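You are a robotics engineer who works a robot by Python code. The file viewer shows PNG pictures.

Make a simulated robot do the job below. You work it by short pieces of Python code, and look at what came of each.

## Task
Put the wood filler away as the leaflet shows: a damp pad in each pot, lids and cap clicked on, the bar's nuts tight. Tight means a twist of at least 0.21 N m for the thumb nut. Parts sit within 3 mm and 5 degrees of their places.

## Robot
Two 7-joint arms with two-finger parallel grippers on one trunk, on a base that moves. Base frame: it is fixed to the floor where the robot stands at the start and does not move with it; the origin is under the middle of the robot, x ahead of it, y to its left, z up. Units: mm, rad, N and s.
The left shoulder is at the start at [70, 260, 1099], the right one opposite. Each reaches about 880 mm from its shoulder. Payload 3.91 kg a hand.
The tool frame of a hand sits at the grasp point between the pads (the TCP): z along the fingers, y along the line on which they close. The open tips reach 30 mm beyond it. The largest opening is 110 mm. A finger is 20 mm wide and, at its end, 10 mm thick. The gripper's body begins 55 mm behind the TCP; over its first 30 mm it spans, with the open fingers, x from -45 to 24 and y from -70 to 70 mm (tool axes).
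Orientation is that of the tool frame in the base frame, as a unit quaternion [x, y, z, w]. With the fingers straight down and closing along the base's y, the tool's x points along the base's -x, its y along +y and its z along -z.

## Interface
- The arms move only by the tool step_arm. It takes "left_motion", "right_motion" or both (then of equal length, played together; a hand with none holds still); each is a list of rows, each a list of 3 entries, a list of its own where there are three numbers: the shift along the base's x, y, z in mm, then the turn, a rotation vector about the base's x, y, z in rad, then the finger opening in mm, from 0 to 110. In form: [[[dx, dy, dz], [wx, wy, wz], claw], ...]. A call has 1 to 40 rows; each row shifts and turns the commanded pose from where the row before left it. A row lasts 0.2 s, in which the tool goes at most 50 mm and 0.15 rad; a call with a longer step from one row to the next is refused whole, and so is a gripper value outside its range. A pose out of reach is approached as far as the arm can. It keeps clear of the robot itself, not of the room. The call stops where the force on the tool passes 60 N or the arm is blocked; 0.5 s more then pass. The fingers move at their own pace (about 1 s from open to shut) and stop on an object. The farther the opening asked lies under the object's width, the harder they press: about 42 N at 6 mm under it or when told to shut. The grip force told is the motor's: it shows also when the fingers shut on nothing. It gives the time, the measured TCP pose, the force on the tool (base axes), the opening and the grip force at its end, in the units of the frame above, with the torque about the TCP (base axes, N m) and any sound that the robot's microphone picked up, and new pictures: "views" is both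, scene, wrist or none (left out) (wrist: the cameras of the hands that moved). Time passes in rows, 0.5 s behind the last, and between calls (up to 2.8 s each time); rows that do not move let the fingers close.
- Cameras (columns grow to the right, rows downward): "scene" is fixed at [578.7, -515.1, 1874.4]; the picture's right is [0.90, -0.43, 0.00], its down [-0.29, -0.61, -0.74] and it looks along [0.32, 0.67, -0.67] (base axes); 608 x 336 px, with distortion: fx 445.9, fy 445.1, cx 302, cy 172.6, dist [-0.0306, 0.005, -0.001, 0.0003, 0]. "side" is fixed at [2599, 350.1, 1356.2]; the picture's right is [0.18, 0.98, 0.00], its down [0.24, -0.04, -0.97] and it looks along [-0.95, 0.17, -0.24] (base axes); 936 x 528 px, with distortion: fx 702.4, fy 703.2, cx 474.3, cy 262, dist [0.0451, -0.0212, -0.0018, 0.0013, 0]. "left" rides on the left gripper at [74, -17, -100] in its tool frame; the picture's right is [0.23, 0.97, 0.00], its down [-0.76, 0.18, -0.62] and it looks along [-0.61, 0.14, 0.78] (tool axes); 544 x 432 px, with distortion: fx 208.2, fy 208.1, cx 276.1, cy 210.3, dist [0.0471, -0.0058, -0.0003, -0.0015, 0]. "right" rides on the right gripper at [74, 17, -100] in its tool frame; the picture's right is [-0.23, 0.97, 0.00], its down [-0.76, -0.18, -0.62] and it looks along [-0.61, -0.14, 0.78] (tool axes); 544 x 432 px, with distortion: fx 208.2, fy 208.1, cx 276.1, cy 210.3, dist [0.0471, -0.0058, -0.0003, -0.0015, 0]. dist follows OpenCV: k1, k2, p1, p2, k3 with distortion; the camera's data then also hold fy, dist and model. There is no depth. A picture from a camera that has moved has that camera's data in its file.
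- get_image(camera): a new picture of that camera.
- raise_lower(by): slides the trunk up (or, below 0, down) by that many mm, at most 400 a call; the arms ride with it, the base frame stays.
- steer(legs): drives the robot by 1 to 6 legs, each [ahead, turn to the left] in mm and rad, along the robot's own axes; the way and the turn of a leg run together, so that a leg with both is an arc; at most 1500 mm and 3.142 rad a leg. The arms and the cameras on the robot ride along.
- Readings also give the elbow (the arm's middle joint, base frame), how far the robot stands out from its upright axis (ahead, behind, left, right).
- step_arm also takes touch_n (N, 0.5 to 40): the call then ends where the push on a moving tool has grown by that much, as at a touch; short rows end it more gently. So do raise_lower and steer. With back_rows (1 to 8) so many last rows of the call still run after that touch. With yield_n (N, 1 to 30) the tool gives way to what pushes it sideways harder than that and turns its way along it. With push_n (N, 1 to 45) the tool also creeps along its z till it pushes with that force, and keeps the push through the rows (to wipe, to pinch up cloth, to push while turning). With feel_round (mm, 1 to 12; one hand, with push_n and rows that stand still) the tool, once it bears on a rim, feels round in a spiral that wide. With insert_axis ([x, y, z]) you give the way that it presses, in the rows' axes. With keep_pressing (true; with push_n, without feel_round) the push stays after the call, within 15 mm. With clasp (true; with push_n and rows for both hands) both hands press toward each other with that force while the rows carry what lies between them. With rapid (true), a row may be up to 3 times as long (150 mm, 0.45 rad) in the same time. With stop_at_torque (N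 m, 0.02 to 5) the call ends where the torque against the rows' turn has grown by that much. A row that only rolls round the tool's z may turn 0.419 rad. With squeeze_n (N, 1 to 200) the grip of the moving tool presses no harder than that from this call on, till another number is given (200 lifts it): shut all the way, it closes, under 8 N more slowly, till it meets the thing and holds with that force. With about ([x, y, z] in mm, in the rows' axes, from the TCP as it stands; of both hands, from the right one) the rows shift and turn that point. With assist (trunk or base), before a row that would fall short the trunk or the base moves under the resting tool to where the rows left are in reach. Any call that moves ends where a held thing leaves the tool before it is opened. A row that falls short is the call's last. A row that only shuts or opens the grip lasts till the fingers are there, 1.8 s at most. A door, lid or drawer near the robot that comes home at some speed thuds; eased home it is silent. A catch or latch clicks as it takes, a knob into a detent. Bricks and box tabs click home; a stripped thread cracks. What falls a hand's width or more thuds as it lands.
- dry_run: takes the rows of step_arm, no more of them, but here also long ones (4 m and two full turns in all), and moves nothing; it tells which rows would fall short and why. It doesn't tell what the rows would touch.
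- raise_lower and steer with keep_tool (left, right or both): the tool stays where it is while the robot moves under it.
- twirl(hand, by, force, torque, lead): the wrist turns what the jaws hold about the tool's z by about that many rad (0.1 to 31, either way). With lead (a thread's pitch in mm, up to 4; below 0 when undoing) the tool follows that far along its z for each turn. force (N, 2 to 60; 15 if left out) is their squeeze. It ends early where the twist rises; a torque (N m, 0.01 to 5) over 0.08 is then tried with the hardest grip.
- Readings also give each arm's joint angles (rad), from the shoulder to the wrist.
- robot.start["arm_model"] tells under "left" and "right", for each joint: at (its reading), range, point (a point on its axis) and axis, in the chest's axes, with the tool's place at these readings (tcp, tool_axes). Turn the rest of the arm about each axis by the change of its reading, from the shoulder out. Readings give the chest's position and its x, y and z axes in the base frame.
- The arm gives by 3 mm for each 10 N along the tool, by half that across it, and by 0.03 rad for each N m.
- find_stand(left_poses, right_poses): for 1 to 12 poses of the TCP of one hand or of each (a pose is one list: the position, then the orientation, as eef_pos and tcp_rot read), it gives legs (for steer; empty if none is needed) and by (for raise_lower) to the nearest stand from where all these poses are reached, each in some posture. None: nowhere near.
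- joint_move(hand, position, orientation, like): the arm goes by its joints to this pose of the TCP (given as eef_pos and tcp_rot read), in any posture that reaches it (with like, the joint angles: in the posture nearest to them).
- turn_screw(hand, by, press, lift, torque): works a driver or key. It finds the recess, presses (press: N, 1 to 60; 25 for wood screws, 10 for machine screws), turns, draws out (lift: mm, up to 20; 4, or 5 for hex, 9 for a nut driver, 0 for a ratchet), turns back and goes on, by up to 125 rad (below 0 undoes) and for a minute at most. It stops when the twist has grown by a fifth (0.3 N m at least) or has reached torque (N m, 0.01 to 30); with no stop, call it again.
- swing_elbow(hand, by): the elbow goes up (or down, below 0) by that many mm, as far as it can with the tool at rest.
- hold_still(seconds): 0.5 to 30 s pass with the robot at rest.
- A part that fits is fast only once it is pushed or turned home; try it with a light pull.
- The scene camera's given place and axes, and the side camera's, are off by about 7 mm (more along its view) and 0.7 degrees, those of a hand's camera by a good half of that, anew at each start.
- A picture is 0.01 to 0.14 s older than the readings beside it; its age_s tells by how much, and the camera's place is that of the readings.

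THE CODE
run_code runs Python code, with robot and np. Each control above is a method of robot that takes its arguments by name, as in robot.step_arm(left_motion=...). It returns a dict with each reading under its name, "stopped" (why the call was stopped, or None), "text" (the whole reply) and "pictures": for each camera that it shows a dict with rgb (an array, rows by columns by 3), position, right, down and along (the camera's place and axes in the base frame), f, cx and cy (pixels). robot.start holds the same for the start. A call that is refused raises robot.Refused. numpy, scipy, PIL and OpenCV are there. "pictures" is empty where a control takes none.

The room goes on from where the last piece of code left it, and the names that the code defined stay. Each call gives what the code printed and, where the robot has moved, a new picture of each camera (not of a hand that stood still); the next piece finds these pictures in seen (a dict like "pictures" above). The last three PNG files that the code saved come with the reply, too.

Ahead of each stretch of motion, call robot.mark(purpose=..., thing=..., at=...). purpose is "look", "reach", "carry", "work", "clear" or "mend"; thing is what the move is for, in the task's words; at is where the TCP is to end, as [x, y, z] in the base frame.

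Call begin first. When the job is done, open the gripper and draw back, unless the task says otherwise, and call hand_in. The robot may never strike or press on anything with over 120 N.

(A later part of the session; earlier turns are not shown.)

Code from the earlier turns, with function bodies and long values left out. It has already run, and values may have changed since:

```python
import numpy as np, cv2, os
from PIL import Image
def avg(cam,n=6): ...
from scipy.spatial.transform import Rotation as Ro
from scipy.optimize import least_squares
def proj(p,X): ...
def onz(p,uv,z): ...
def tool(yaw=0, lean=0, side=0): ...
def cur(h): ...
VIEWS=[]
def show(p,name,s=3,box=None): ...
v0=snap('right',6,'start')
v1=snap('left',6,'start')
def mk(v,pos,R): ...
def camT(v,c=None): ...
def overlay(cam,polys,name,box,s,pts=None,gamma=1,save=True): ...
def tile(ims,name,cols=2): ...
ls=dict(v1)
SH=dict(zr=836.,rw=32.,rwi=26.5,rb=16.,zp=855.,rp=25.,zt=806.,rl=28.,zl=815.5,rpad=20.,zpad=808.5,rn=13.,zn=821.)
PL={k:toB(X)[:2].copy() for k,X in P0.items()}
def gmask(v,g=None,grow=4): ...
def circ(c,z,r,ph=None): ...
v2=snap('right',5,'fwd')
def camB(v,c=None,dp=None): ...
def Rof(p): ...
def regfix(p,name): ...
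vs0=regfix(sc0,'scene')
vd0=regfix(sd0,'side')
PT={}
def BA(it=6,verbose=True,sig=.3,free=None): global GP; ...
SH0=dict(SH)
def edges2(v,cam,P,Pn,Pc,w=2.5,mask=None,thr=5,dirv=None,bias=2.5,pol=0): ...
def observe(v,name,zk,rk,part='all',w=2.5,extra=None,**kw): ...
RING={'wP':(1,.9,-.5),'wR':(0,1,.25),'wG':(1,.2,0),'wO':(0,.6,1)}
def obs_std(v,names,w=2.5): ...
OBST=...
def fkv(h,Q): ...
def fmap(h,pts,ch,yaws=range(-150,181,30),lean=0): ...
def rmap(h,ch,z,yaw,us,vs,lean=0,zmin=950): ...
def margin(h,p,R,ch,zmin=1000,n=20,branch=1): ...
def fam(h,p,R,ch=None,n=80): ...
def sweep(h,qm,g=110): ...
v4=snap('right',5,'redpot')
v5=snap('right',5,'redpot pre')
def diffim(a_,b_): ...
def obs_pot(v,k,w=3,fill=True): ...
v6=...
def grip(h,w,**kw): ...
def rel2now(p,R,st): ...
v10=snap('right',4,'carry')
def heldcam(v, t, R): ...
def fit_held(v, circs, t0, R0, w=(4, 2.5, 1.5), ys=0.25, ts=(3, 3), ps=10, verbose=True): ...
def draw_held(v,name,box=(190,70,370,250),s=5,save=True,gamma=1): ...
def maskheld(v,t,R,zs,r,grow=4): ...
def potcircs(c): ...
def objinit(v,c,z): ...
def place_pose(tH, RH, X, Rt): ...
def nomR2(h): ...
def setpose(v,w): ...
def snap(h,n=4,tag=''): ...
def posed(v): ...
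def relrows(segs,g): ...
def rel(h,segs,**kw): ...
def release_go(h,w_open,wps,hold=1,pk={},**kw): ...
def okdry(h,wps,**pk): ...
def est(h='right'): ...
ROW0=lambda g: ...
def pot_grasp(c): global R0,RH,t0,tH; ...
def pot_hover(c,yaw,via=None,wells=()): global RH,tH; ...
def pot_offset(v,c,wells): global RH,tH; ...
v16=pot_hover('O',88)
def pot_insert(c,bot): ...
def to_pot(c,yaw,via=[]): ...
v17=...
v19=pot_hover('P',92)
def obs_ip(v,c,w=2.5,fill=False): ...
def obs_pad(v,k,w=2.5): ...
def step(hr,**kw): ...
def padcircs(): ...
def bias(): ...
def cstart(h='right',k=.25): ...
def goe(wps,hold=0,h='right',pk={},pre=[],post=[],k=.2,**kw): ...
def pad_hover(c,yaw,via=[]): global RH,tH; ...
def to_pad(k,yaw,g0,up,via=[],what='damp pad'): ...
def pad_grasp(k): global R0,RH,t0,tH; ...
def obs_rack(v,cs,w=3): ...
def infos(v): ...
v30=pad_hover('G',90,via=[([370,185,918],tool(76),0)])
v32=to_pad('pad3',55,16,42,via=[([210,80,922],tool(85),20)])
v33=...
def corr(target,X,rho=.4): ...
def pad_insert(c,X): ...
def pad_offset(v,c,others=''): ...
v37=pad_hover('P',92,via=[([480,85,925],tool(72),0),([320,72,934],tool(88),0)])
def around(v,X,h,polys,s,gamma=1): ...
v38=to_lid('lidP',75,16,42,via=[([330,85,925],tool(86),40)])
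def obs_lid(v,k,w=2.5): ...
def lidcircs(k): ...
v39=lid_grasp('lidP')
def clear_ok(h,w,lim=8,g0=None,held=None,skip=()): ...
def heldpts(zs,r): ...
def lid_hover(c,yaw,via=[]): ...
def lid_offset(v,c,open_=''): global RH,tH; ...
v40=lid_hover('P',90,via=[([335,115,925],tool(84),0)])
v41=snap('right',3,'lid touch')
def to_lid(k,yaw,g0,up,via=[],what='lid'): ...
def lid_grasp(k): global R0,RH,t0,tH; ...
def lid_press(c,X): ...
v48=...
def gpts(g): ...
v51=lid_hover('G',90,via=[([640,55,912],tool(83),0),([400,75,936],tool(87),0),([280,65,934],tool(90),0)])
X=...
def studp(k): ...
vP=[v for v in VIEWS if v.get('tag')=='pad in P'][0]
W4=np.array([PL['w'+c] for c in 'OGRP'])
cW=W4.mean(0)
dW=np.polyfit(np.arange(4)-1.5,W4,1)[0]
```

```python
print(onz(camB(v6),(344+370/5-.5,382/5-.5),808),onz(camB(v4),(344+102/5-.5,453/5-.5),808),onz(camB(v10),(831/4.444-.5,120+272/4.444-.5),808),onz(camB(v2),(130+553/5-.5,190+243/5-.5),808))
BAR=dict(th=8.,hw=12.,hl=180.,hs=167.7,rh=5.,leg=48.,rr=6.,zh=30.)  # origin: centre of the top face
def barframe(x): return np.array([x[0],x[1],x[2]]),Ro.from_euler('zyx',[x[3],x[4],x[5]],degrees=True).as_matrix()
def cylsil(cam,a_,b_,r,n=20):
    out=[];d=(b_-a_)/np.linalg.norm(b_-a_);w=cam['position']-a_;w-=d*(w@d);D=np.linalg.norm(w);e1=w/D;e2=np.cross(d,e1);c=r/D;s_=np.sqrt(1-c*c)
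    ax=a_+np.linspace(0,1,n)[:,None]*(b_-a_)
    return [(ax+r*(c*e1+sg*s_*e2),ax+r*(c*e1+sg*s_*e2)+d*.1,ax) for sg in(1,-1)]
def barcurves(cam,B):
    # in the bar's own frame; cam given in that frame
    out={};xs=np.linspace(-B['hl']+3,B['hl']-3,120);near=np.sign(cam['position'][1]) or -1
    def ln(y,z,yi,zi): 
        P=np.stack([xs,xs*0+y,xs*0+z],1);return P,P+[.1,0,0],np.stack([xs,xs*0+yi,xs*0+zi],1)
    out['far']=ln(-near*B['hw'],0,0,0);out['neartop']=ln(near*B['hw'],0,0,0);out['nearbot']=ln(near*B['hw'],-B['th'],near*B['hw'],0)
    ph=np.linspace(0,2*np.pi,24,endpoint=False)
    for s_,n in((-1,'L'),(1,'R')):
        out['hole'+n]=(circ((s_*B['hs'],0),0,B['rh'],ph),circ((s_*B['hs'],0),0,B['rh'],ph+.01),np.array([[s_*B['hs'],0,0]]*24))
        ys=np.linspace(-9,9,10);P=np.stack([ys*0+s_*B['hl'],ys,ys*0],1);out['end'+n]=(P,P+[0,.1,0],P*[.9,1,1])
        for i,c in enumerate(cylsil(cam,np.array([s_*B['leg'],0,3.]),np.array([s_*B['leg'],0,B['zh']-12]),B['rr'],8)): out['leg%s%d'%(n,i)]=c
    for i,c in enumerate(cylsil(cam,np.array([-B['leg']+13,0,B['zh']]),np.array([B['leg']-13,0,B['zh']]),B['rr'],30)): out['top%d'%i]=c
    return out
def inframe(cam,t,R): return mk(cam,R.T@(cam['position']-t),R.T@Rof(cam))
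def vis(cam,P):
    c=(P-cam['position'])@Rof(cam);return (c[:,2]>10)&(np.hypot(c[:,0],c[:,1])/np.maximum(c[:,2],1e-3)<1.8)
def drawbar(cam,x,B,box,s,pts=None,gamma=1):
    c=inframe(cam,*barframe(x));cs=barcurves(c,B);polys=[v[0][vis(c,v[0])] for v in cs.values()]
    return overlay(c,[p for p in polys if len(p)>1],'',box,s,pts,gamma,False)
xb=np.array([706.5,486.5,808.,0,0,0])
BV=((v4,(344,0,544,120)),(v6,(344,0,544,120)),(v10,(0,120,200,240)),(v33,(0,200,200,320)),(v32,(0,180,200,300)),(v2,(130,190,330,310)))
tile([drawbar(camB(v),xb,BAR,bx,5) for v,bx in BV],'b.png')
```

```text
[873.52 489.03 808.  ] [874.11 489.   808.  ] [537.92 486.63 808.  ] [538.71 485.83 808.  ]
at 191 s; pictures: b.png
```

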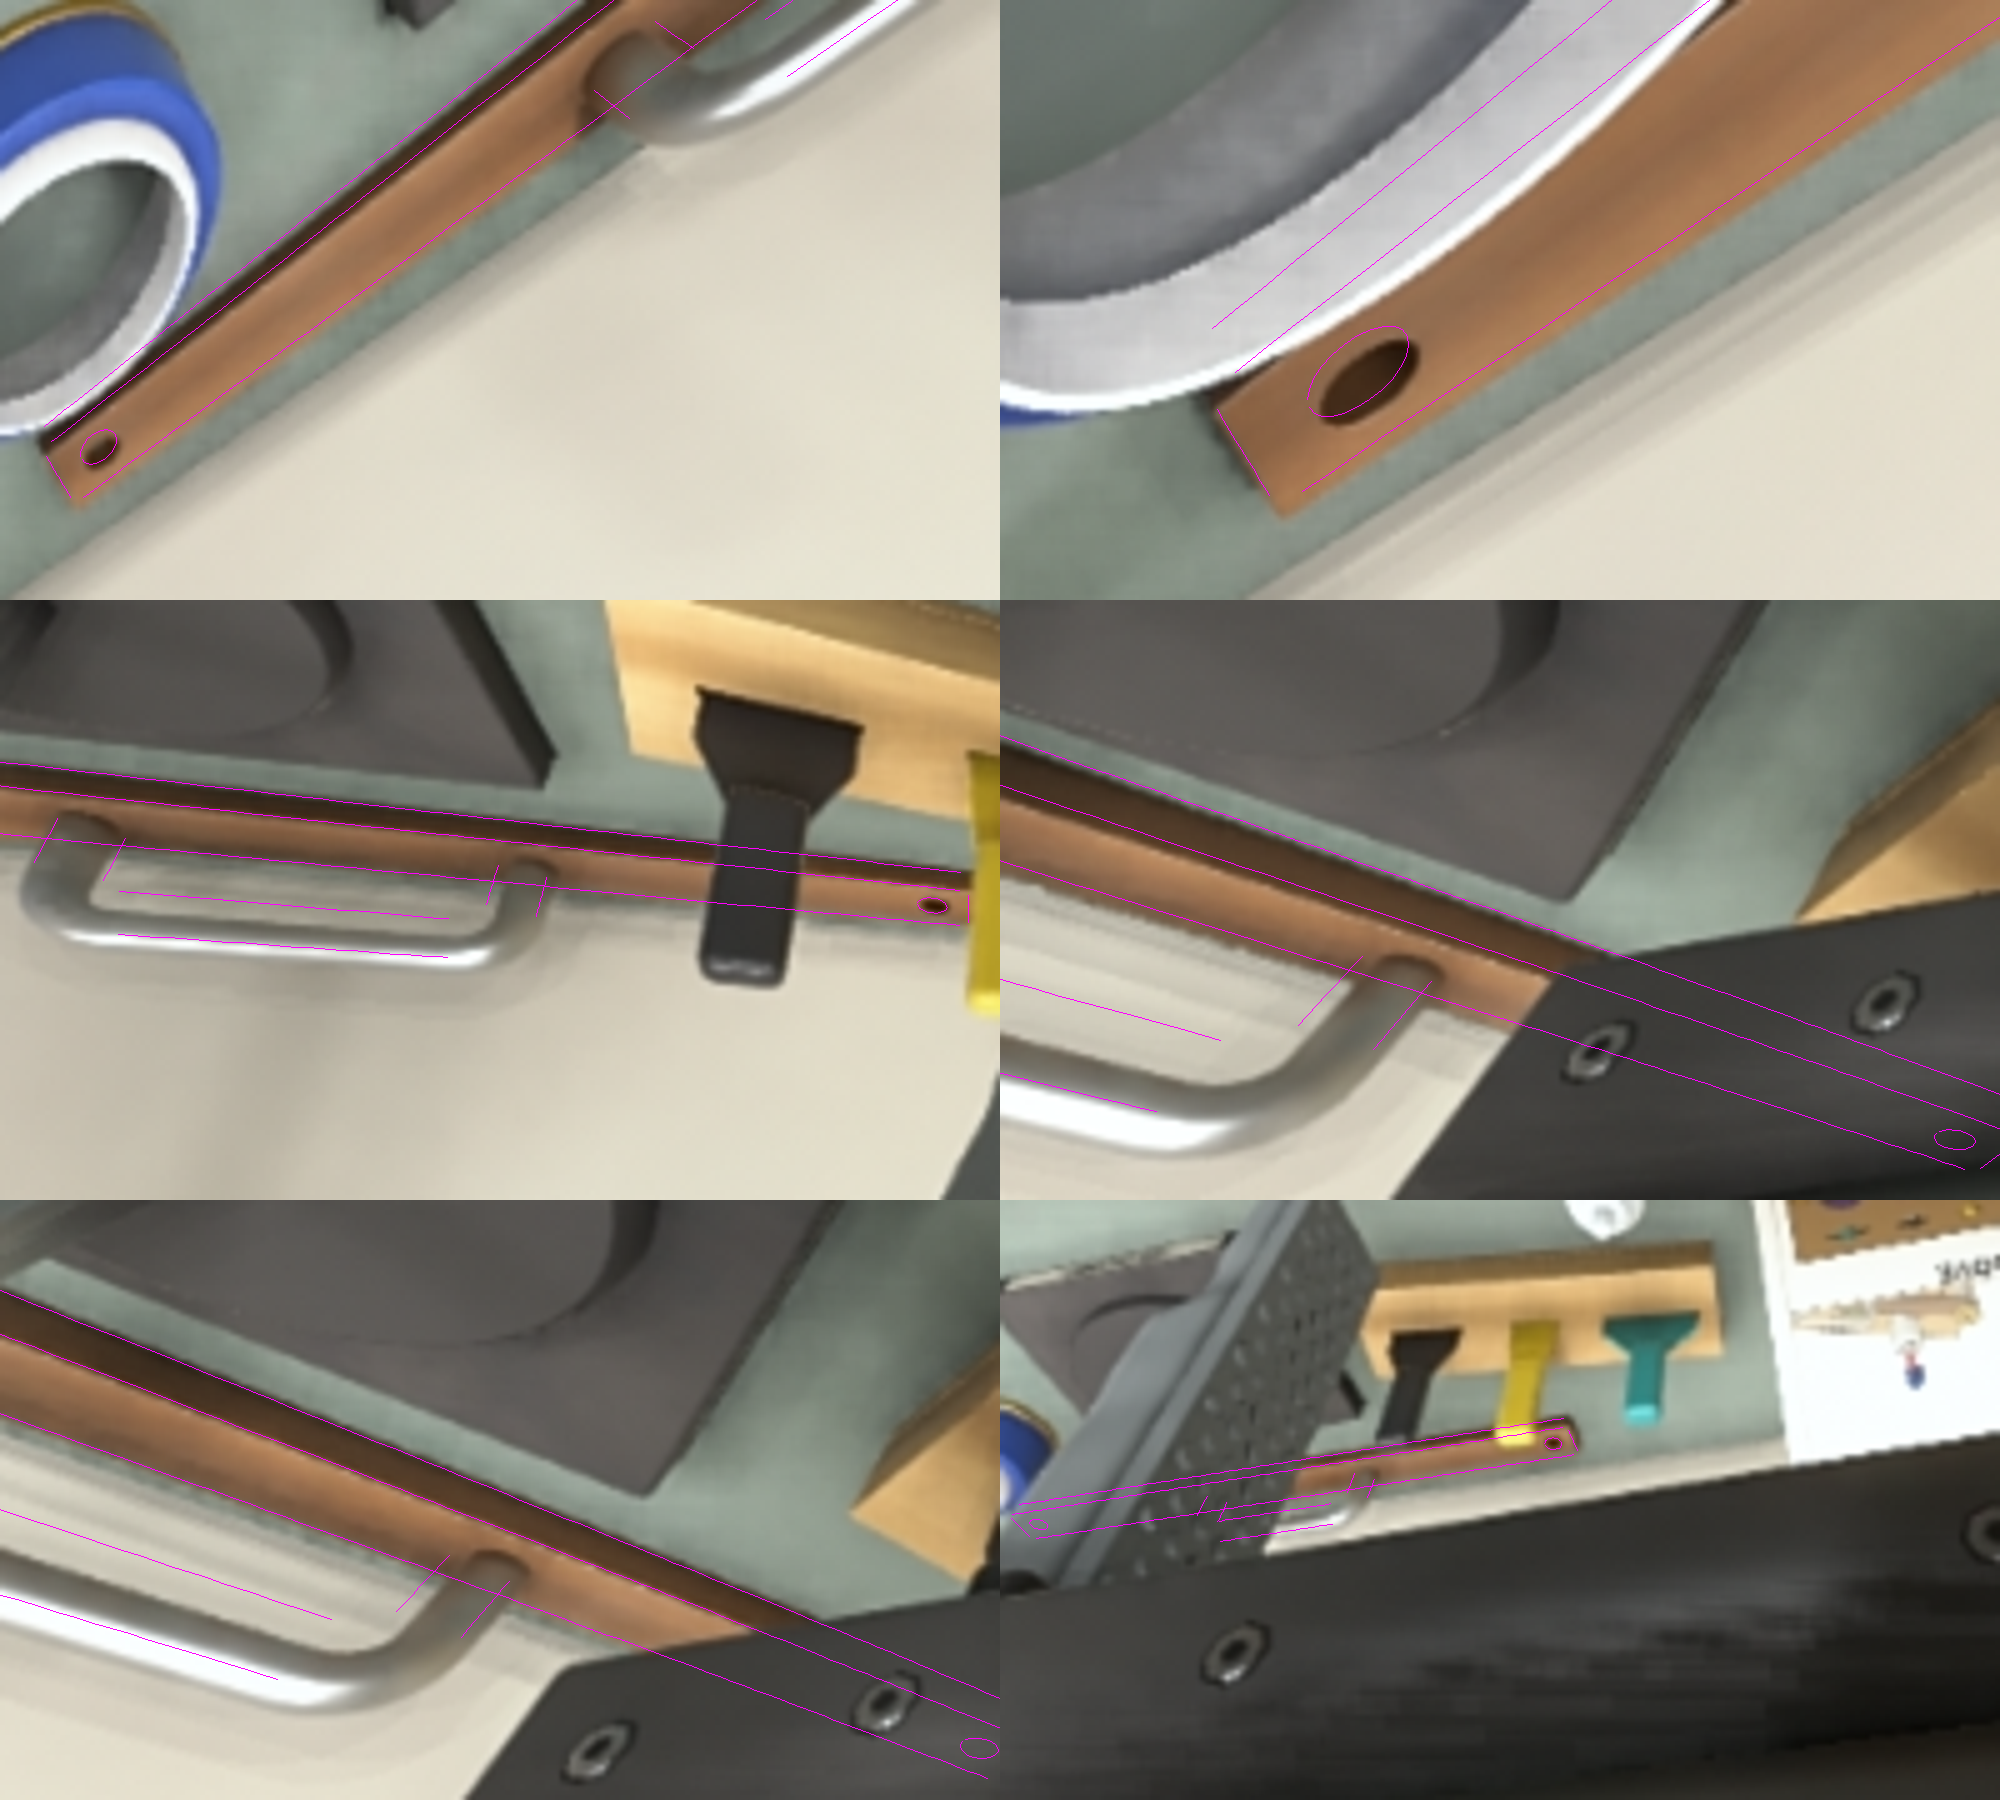

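```python
BDIR={'far':(-.7,.4,.6),'neartop':(-1,-.7,-.5),'nearbot':(.6,1,1),'holeL':(1,.7,.5),'holeR':(1,.7,.5),'endL':(-.7,.4,.6),'endR':(-.7,.4,.6),'top0':None,'top1':None,'legL0':None,'legL1':None,'legR0':None,'legR1':None}
def barobs(v,cam,x,B,w,names=None,mask=None,sel=None):
    c=inframe(cam,*barframe(x));cs=barcurves(c,B);ob=[];m=(gmask(v) if 'hand' in v else np.zeros(v['rgb'].shape[:2],np.uint8))
    if mask is not None: m=m|mask
    for k,(P,Pn,Pc) in cs.items():
        if names is not None and k not in names: continue
        ok=vis(c,P)
        if sel is not None: ok&=sel(k,P)
        ok=np.where(ok)[0]
        if len(ok)<4: continue
        I,uv,n=edges2(v,c,P[ok],Pn[ok],Pc[ok],w,m,dirv=BDIR[k],thr=9)
        if len(I)>=4: ob.append((k,ok[I],uv,n))
    return ob
def barres(cam,x,B,ob):
    c=inframe(cam,*barframe(x));cs=barcurves(c,B)
    return np.concatenate([((proj(c,cs[k][0][I])-uv)*n).sum(1)/.3*min(1,np.sqrt(8/len(I))) for k,I,uv,n in ob])
BK=list(BAR);BAR.update(zh=36.,leg=50.);xb=np.array([706.,487.7,808.,.45,0,0])
B0=np.array([BAR[k] for k in BK]);BS=np.array([1,1,2,.25,1,3,1,4.])
SEL={v4['id']:lambda k,P:(P[:,0]>20)&((P[:,0]<140)|(k!='nearbot')),v6['id']:lambda k,P:(P[:,0]>100)&(k in('far','holeR','endR')),v10['id']:lambda k,P:(P[:,0]>-115)|(k=='holeL'),v33['id']:lambda k,P:P[:,0]>-70,v32['id']:lambda k,P:P[:,0]>-80,v2['id']:lambda k,P:(P[:,0]<-160)&(k in('holeL',))}
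bvs=[v for v,_ in BV];dps=np.array([v.get('dp',np.zeros(6)) for v in bvs]);y=np.r_[xb[:3+1],B0,dps.ravel()]
def unp(y): return np.r_[y[:4],0,0],dict(zip(BK,y[4:12])),y[12:].reshape(-1,6)
for w_ in (3,2,1.5):
    x,B,D=unp(y);obs=[barobs(v,camB(v,None,d),x,B,w_,sel=SEL[v['id']]) for v,d in zip(bvs,D)]
    def res(y):
        x,B,D=unp(y);return np.concatenate([barres(camB(v,None,d),x,B,o) for v,d,o in zip(bvs,D,obs) if o]+[(y[4:12]-B0)/BS,((D-dps)/[.45,.45,.45,1.2,1.2,1.2]).ravel(),[(x[2]-B['th']-800)/.5]])
    s=least_squares(res,y,loss='soft_l1',f_scale=.7);y=s.x
xb,BAR,D=unp(y);sdv=np.sqrt(np.diag(np.linalg.inv(s.jac.T@s.jac)));print(xb,{k:round(v,2) for k,v in BAR.items()},sdv[:12])
tile([drawbar(camB(v,None,d),xb,BAR,bx,5,np.vstack([o[2] for o in ob]) if ob else None) for (v,bx),d,ob in zip(BV,D,obs)],'b.png')
```

```text
[705.94 486.2  809.4    0.39   0.     0.  ] {'th': np.float64(9.21), 'hw': np.float64(12.1), 'hl': np.float64(181.13), 'hs': np.float64(167.81), 'rh': np.float64(4.73), 'leg': np.float64(49.94), 'rr': np.float64(5.83), 'zh': np.float64(35.26)} [0.29 0.57 0.42 0.1  0.1  0.07 0.24 0.2  0.07 0.11 0.03 0.11]
at 191 s; pictures: b.png
```

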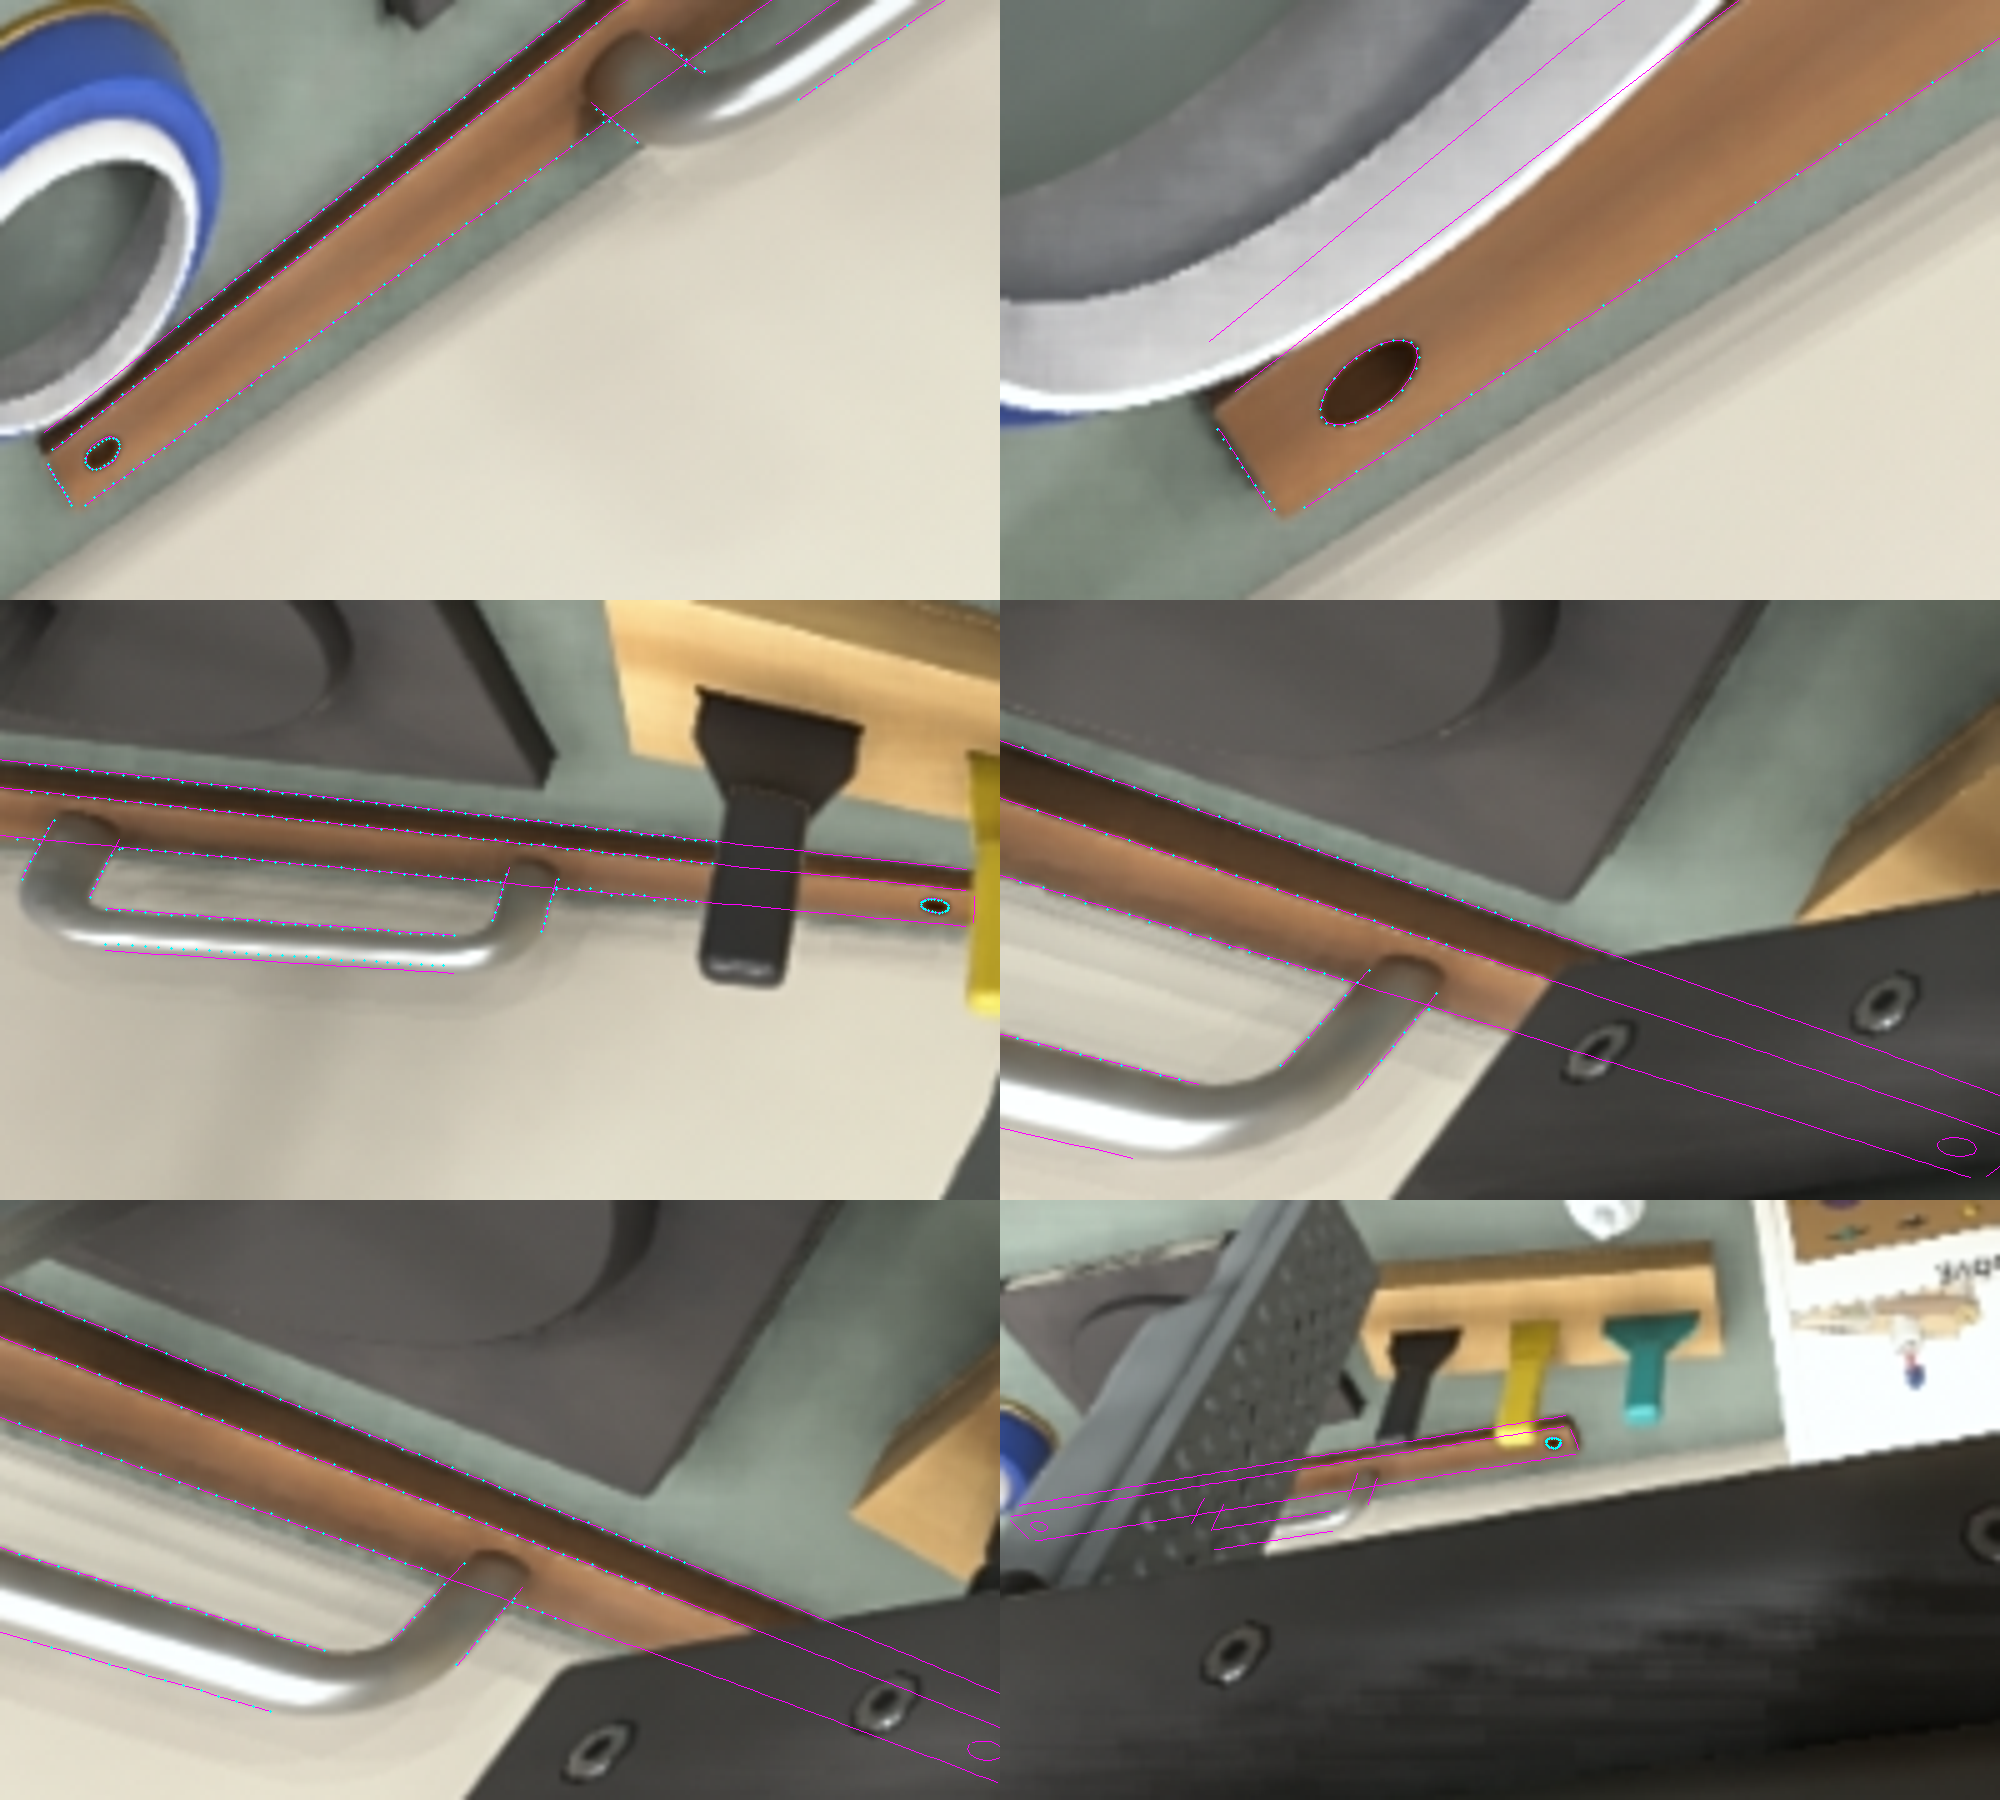

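```python
# gripper body corners from both hand cameras
cl,cr=camT(v1),camT(v0)
tile([Image.fromarray((255*(x['rgb']/255.)**.55).astype(np.uint8)).crop(bx).resize((800,800),Image.BICUBIC) for x,bx in ((v30,(50,250,150,350)),(v30,(400,210,500,310)),(ls,(50,210,150,310)),(ls,(410,250,510,350)))],'a.png')
cam=camB(v6)
tile([overlay(camB(v),[[[u,vv,800] for u in range(u0,u1,10)] for vv in(521,)],'',bx,5,save=False) for v,bx,u0,u1 in((v6,(344,0,544,120),800,1000),(v4,(344,0,544,120),720,950),(v32,(0,180,200,300),600,750),(v5,(344,0,544,120),850,1000))],'b.png')
def postp(c,h,z1,ang=0):
    R=Ro.from_euler('z',ang,degrees=True).as_matrix()[:2,:2];C4=[np.array(c)+R@np.array([sx*h,sy*h]) for sx,sy in((-1,-1),(1,-1),(1,1),(-1,1))]
    return [[np.r_[q,z] for z in np.linspace(822,z1,8)] for q in C4]+[[np.r_[q,z1] for q in C4+C4[:1]]]
print(PT['post'])
pp=postp(PT['post'][:2],11,PT['post'][2])
tile([overlay(camB(vd0),pp,'',(550,245,610,365),7,save=False),overlay(camB(vs0),pp,'',(295,60,345,130),12,save=False),overlay(camB(v33),pp,'',(0,110,100,230),7,gamma=.6,save=False)],'c.png',3)
```

```text
[ 716.19  376.1  1025.71]
at 191 s; pictures: a.png, b.png
```

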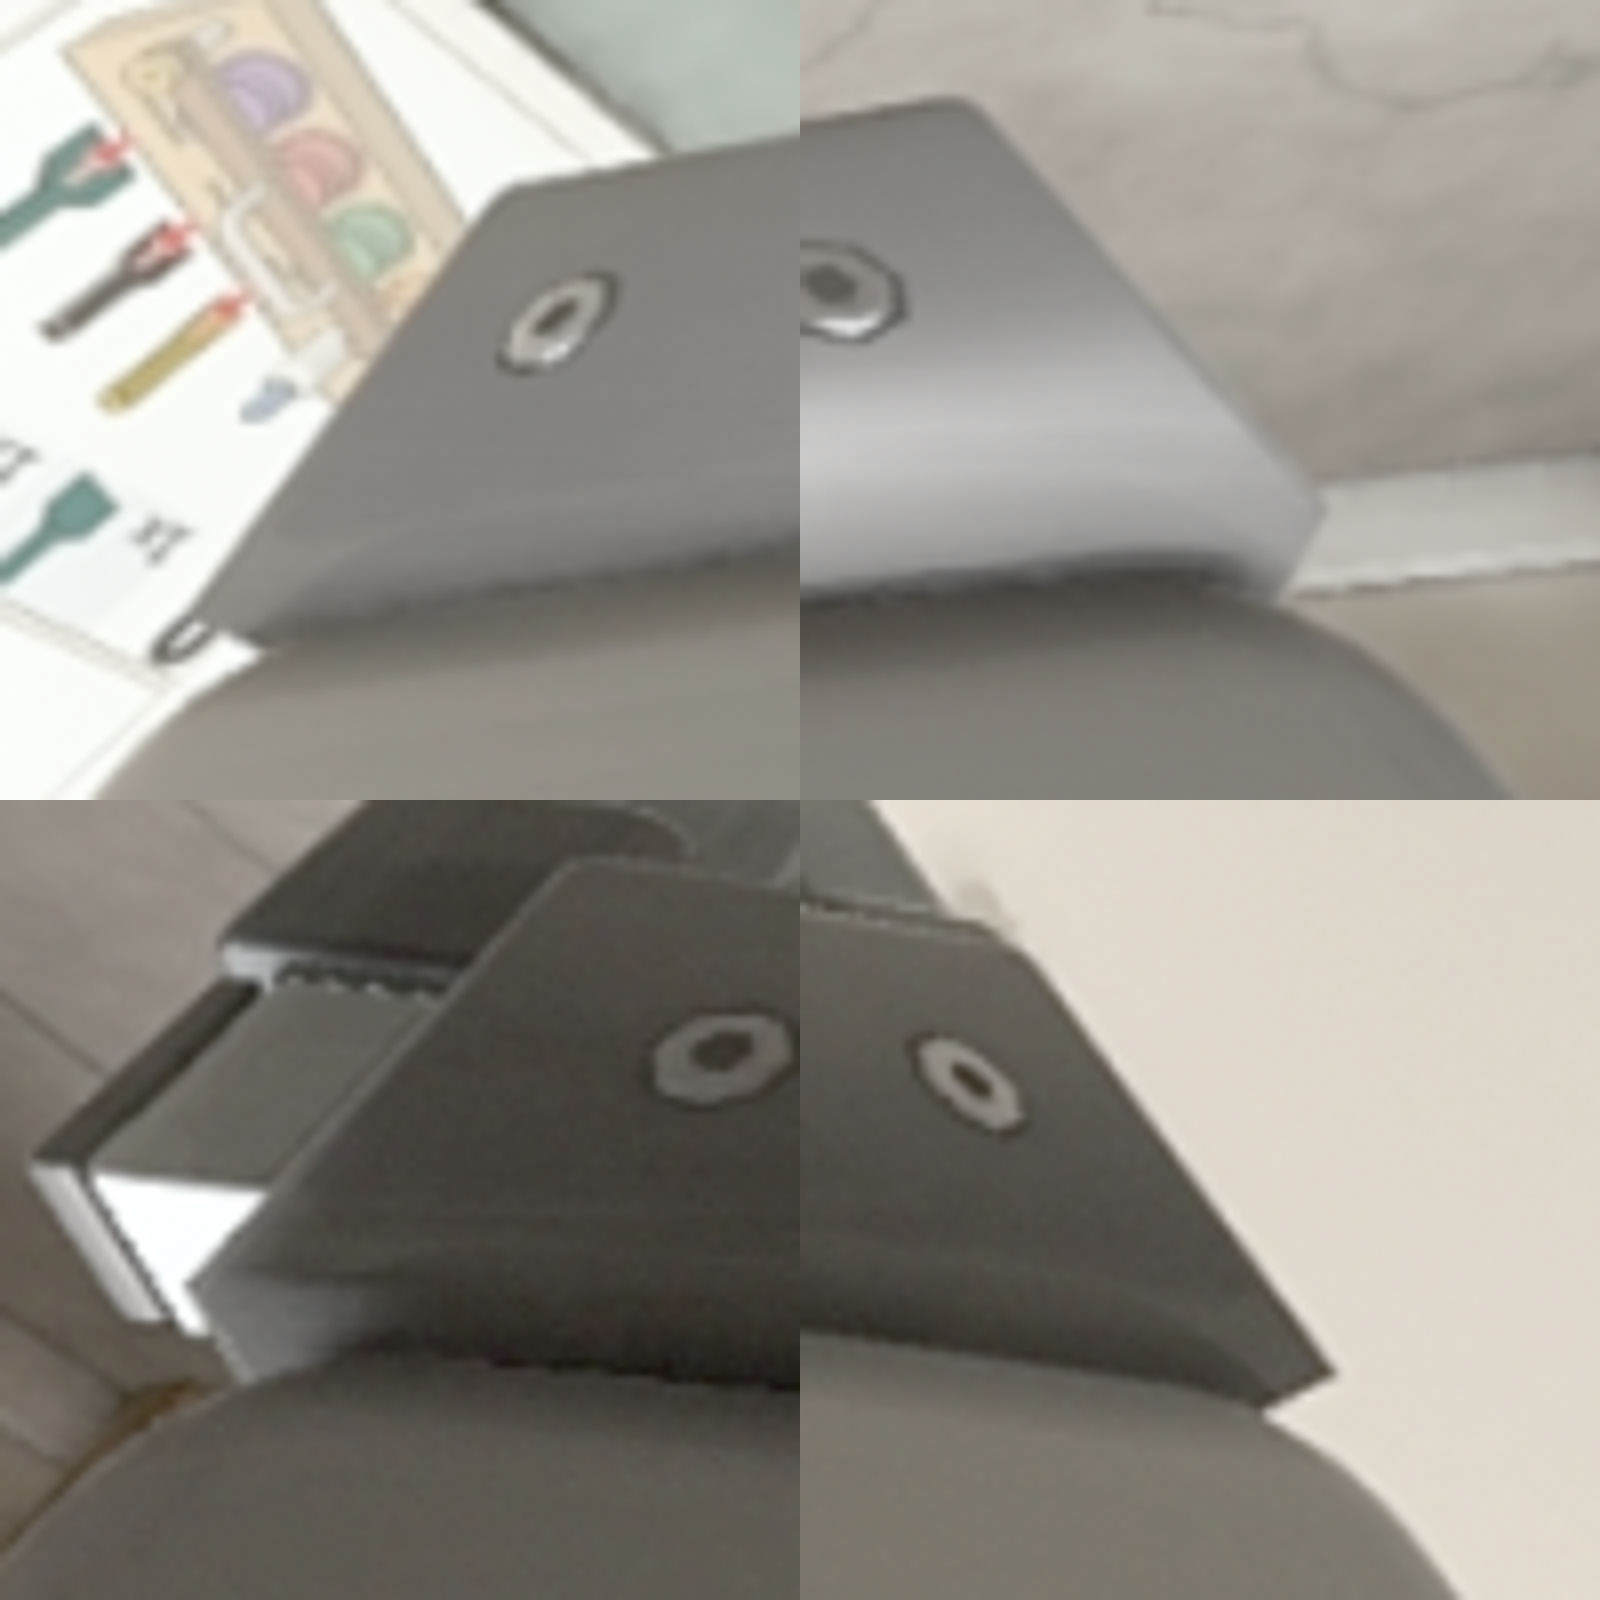

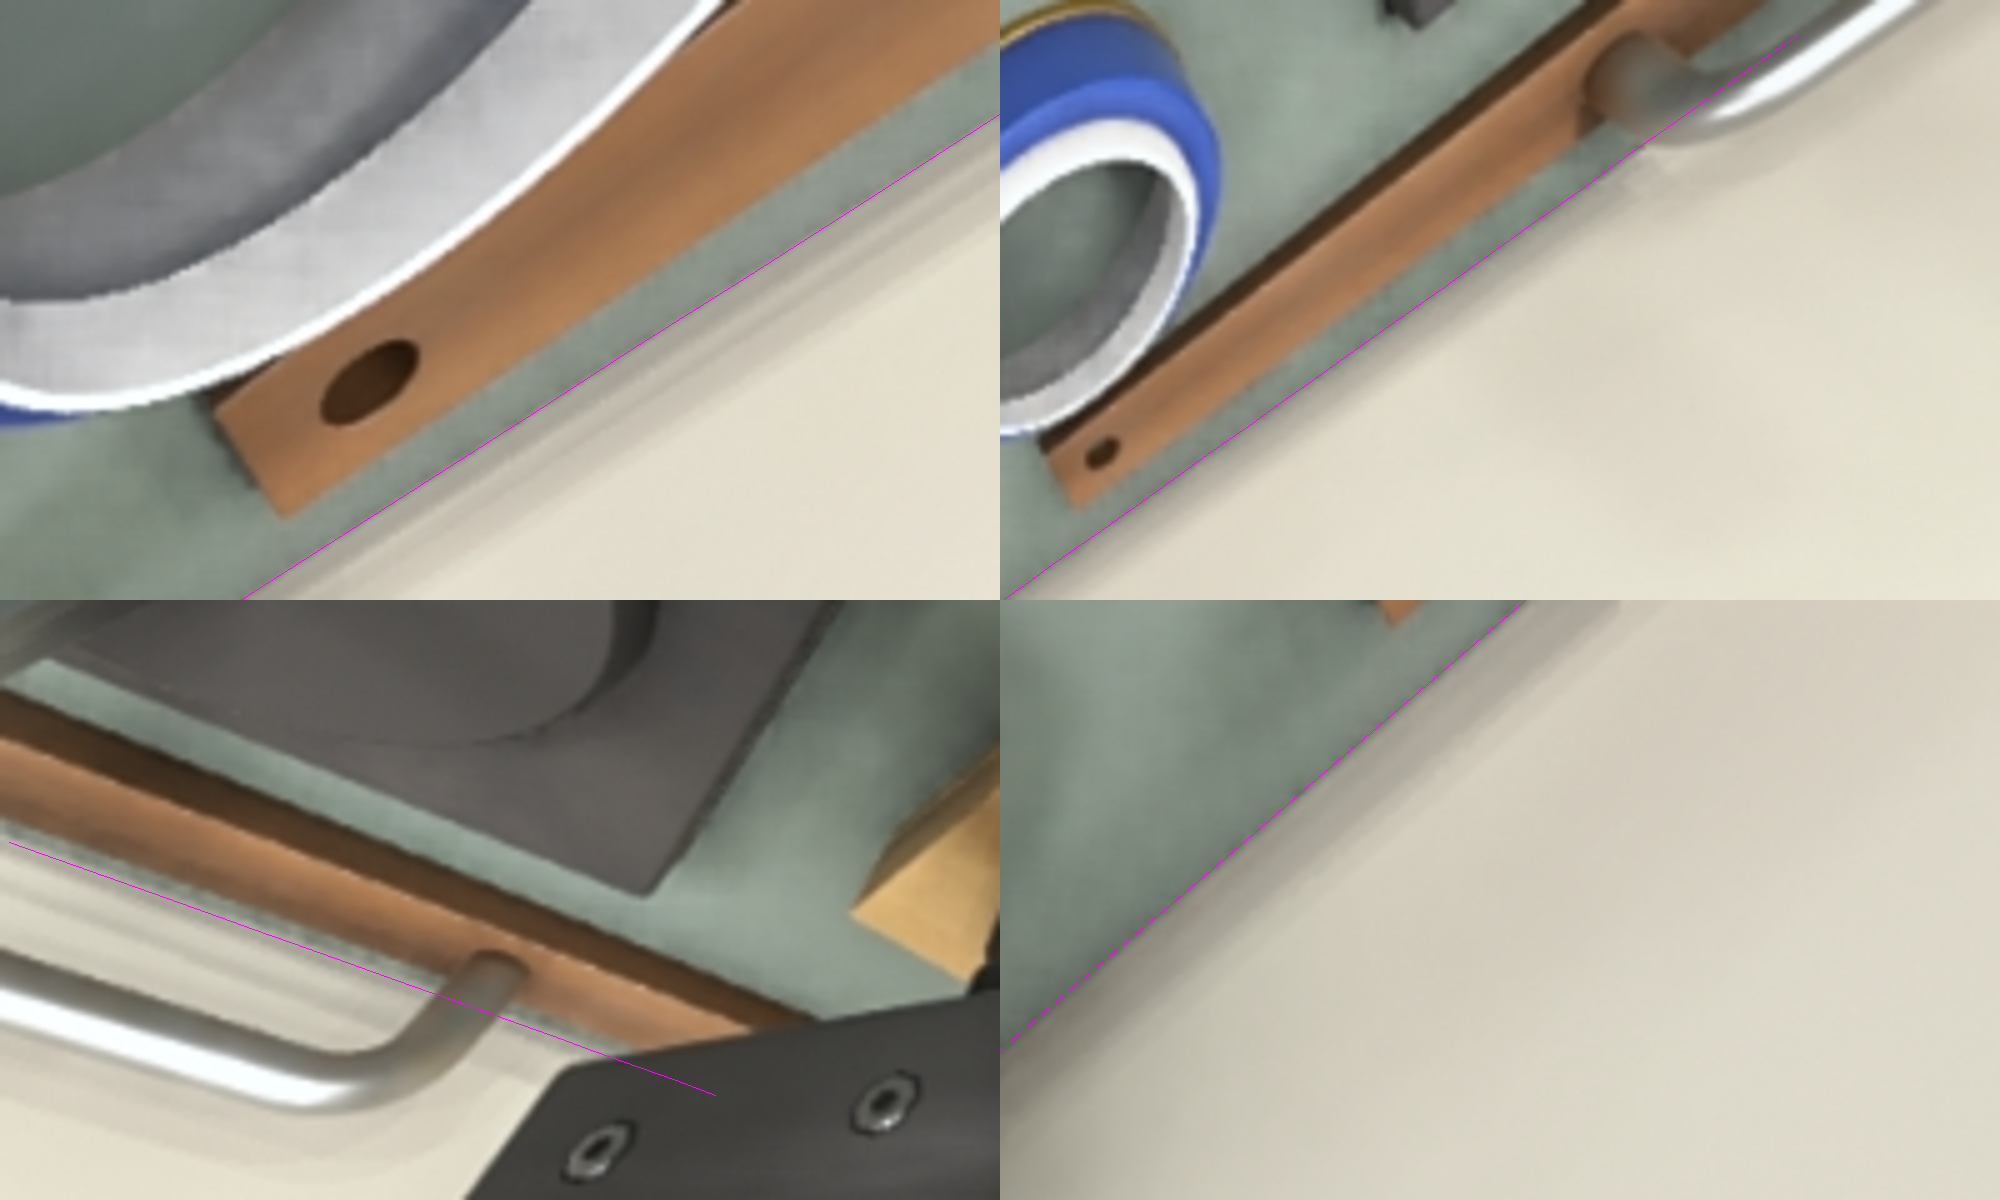

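```python
import inspect
print(OBST)
print(cur('right'))
```

```text
{'wall': <function <lambda> at 0x7f6616245760>, 'post': <function <lambda> at 0x7f6616245d00>, 'fin': <function <lambda> at 0x7f6616203920>, 'gaunt': <function <lambda> at 0x7f66162456c0>, 'hand': <function <lambda> at 0x7f6616244f40>, 'rings': <function <lambda> at 0x7f6616245260>, 'leaf': <function leafd at 0x7f6616245800>, 'knives': <function <lambda> at 0x7f6616245440>, 'bottle': <function <lambda> at 0x7f66162451c0>, 'table': <function <lambda> at 0x7f66162454e0>, 'studs': <function <lambda> at 0x7f66160c2f20>, 'pots': <function <lambda> at 0x7f66160c0fe0>}
(array([131.89,  34.87, 887.2 ]), array([[ 1., -0.,  0.],
       [-0., -1., -0.],
       [ 0.,  0., -1.]]))
at 191 s; pictures: none, as the robot has not moved
```

```python
ps_=avg('scene',6);pd_=avg('side',6)
vs1=regfix(ps_,'scene');vd1=regfix(pd_,'side')
show(ps_,'a.png',2.5)
show(pd_,'b.png',1.6)
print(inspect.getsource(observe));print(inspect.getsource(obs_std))
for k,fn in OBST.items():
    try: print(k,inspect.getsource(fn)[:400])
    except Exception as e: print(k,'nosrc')
print(BDIR, PT)
```

```text
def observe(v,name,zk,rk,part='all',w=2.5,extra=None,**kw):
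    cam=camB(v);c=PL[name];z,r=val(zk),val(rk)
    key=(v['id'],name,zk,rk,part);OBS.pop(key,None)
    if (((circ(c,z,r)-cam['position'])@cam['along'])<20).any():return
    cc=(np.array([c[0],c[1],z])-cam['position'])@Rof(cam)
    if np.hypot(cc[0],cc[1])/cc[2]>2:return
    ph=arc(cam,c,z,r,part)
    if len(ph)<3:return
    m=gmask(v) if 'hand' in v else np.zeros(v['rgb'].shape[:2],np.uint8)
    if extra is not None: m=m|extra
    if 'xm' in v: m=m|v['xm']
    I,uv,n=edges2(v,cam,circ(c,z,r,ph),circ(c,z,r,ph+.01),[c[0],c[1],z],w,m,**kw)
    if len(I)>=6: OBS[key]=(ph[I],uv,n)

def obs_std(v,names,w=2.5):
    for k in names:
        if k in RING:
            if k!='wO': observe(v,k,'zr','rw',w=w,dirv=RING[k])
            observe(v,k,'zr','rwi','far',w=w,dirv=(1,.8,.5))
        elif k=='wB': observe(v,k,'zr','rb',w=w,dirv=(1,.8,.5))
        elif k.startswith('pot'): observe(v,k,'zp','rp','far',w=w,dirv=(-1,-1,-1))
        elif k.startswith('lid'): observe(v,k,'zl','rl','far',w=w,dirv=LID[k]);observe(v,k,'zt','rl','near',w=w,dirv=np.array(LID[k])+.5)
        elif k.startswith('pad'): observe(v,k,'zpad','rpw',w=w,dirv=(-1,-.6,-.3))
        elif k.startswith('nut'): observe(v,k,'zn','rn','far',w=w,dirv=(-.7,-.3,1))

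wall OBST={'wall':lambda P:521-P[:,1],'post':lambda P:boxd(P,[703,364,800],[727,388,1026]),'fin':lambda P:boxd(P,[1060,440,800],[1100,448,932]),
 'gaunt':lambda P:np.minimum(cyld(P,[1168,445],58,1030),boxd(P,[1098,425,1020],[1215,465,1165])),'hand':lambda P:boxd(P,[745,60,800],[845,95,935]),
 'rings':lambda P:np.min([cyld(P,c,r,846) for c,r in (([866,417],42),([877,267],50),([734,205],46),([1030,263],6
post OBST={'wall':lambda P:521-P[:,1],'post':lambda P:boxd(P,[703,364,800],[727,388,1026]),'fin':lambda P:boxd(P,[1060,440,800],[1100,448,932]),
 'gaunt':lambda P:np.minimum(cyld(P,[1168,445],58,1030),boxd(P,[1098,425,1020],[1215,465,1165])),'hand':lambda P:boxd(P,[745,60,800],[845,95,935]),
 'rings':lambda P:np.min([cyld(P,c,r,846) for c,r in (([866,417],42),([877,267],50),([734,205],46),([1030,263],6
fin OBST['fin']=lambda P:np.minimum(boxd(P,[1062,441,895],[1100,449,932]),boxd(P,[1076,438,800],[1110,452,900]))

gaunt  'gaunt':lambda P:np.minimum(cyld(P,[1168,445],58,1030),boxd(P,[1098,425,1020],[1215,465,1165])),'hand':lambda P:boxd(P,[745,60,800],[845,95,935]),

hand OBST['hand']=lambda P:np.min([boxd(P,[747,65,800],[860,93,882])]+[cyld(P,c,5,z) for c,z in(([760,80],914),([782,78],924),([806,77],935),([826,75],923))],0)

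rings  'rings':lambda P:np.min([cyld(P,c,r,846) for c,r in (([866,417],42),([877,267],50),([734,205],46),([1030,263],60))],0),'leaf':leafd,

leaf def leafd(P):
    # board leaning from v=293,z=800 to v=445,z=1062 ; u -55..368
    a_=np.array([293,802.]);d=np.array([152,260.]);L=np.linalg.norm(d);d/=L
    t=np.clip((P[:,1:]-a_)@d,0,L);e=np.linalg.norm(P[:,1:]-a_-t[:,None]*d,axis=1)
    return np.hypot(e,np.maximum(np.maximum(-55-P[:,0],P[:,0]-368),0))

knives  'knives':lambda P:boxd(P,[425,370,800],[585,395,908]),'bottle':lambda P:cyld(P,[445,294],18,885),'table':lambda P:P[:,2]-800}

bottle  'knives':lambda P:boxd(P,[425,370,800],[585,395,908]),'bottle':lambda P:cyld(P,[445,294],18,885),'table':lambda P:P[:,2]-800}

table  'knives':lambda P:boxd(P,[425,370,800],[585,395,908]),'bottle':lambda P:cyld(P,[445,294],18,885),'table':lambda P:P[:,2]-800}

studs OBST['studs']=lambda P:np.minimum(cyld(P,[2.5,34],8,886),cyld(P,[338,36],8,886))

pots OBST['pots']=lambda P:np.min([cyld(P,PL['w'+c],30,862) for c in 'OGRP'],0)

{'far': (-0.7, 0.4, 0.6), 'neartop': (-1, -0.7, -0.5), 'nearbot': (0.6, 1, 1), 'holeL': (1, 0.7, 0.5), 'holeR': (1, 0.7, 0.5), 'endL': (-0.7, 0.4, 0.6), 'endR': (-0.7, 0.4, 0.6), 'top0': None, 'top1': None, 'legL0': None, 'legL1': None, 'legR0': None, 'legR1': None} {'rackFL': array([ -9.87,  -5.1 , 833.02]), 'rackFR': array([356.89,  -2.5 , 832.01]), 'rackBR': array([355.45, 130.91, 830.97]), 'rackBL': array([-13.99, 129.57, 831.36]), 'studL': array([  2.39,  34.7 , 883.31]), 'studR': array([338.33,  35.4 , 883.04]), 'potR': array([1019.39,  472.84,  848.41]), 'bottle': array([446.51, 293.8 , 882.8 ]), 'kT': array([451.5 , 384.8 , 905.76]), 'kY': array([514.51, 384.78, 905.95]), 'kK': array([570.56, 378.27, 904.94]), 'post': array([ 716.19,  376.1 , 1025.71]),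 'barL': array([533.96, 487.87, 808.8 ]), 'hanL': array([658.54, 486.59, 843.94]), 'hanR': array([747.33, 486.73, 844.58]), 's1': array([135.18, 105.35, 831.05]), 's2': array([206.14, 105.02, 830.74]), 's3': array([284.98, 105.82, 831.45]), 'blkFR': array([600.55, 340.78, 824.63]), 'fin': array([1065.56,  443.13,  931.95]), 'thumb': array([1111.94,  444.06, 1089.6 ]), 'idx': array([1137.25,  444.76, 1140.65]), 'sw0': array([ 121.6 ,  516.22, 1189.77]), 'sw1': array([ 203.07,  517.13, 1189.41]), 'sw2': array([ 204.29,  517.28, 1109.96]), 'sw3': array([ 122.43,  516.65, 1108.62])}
at 191 s; pictures: a.png, b.png
```

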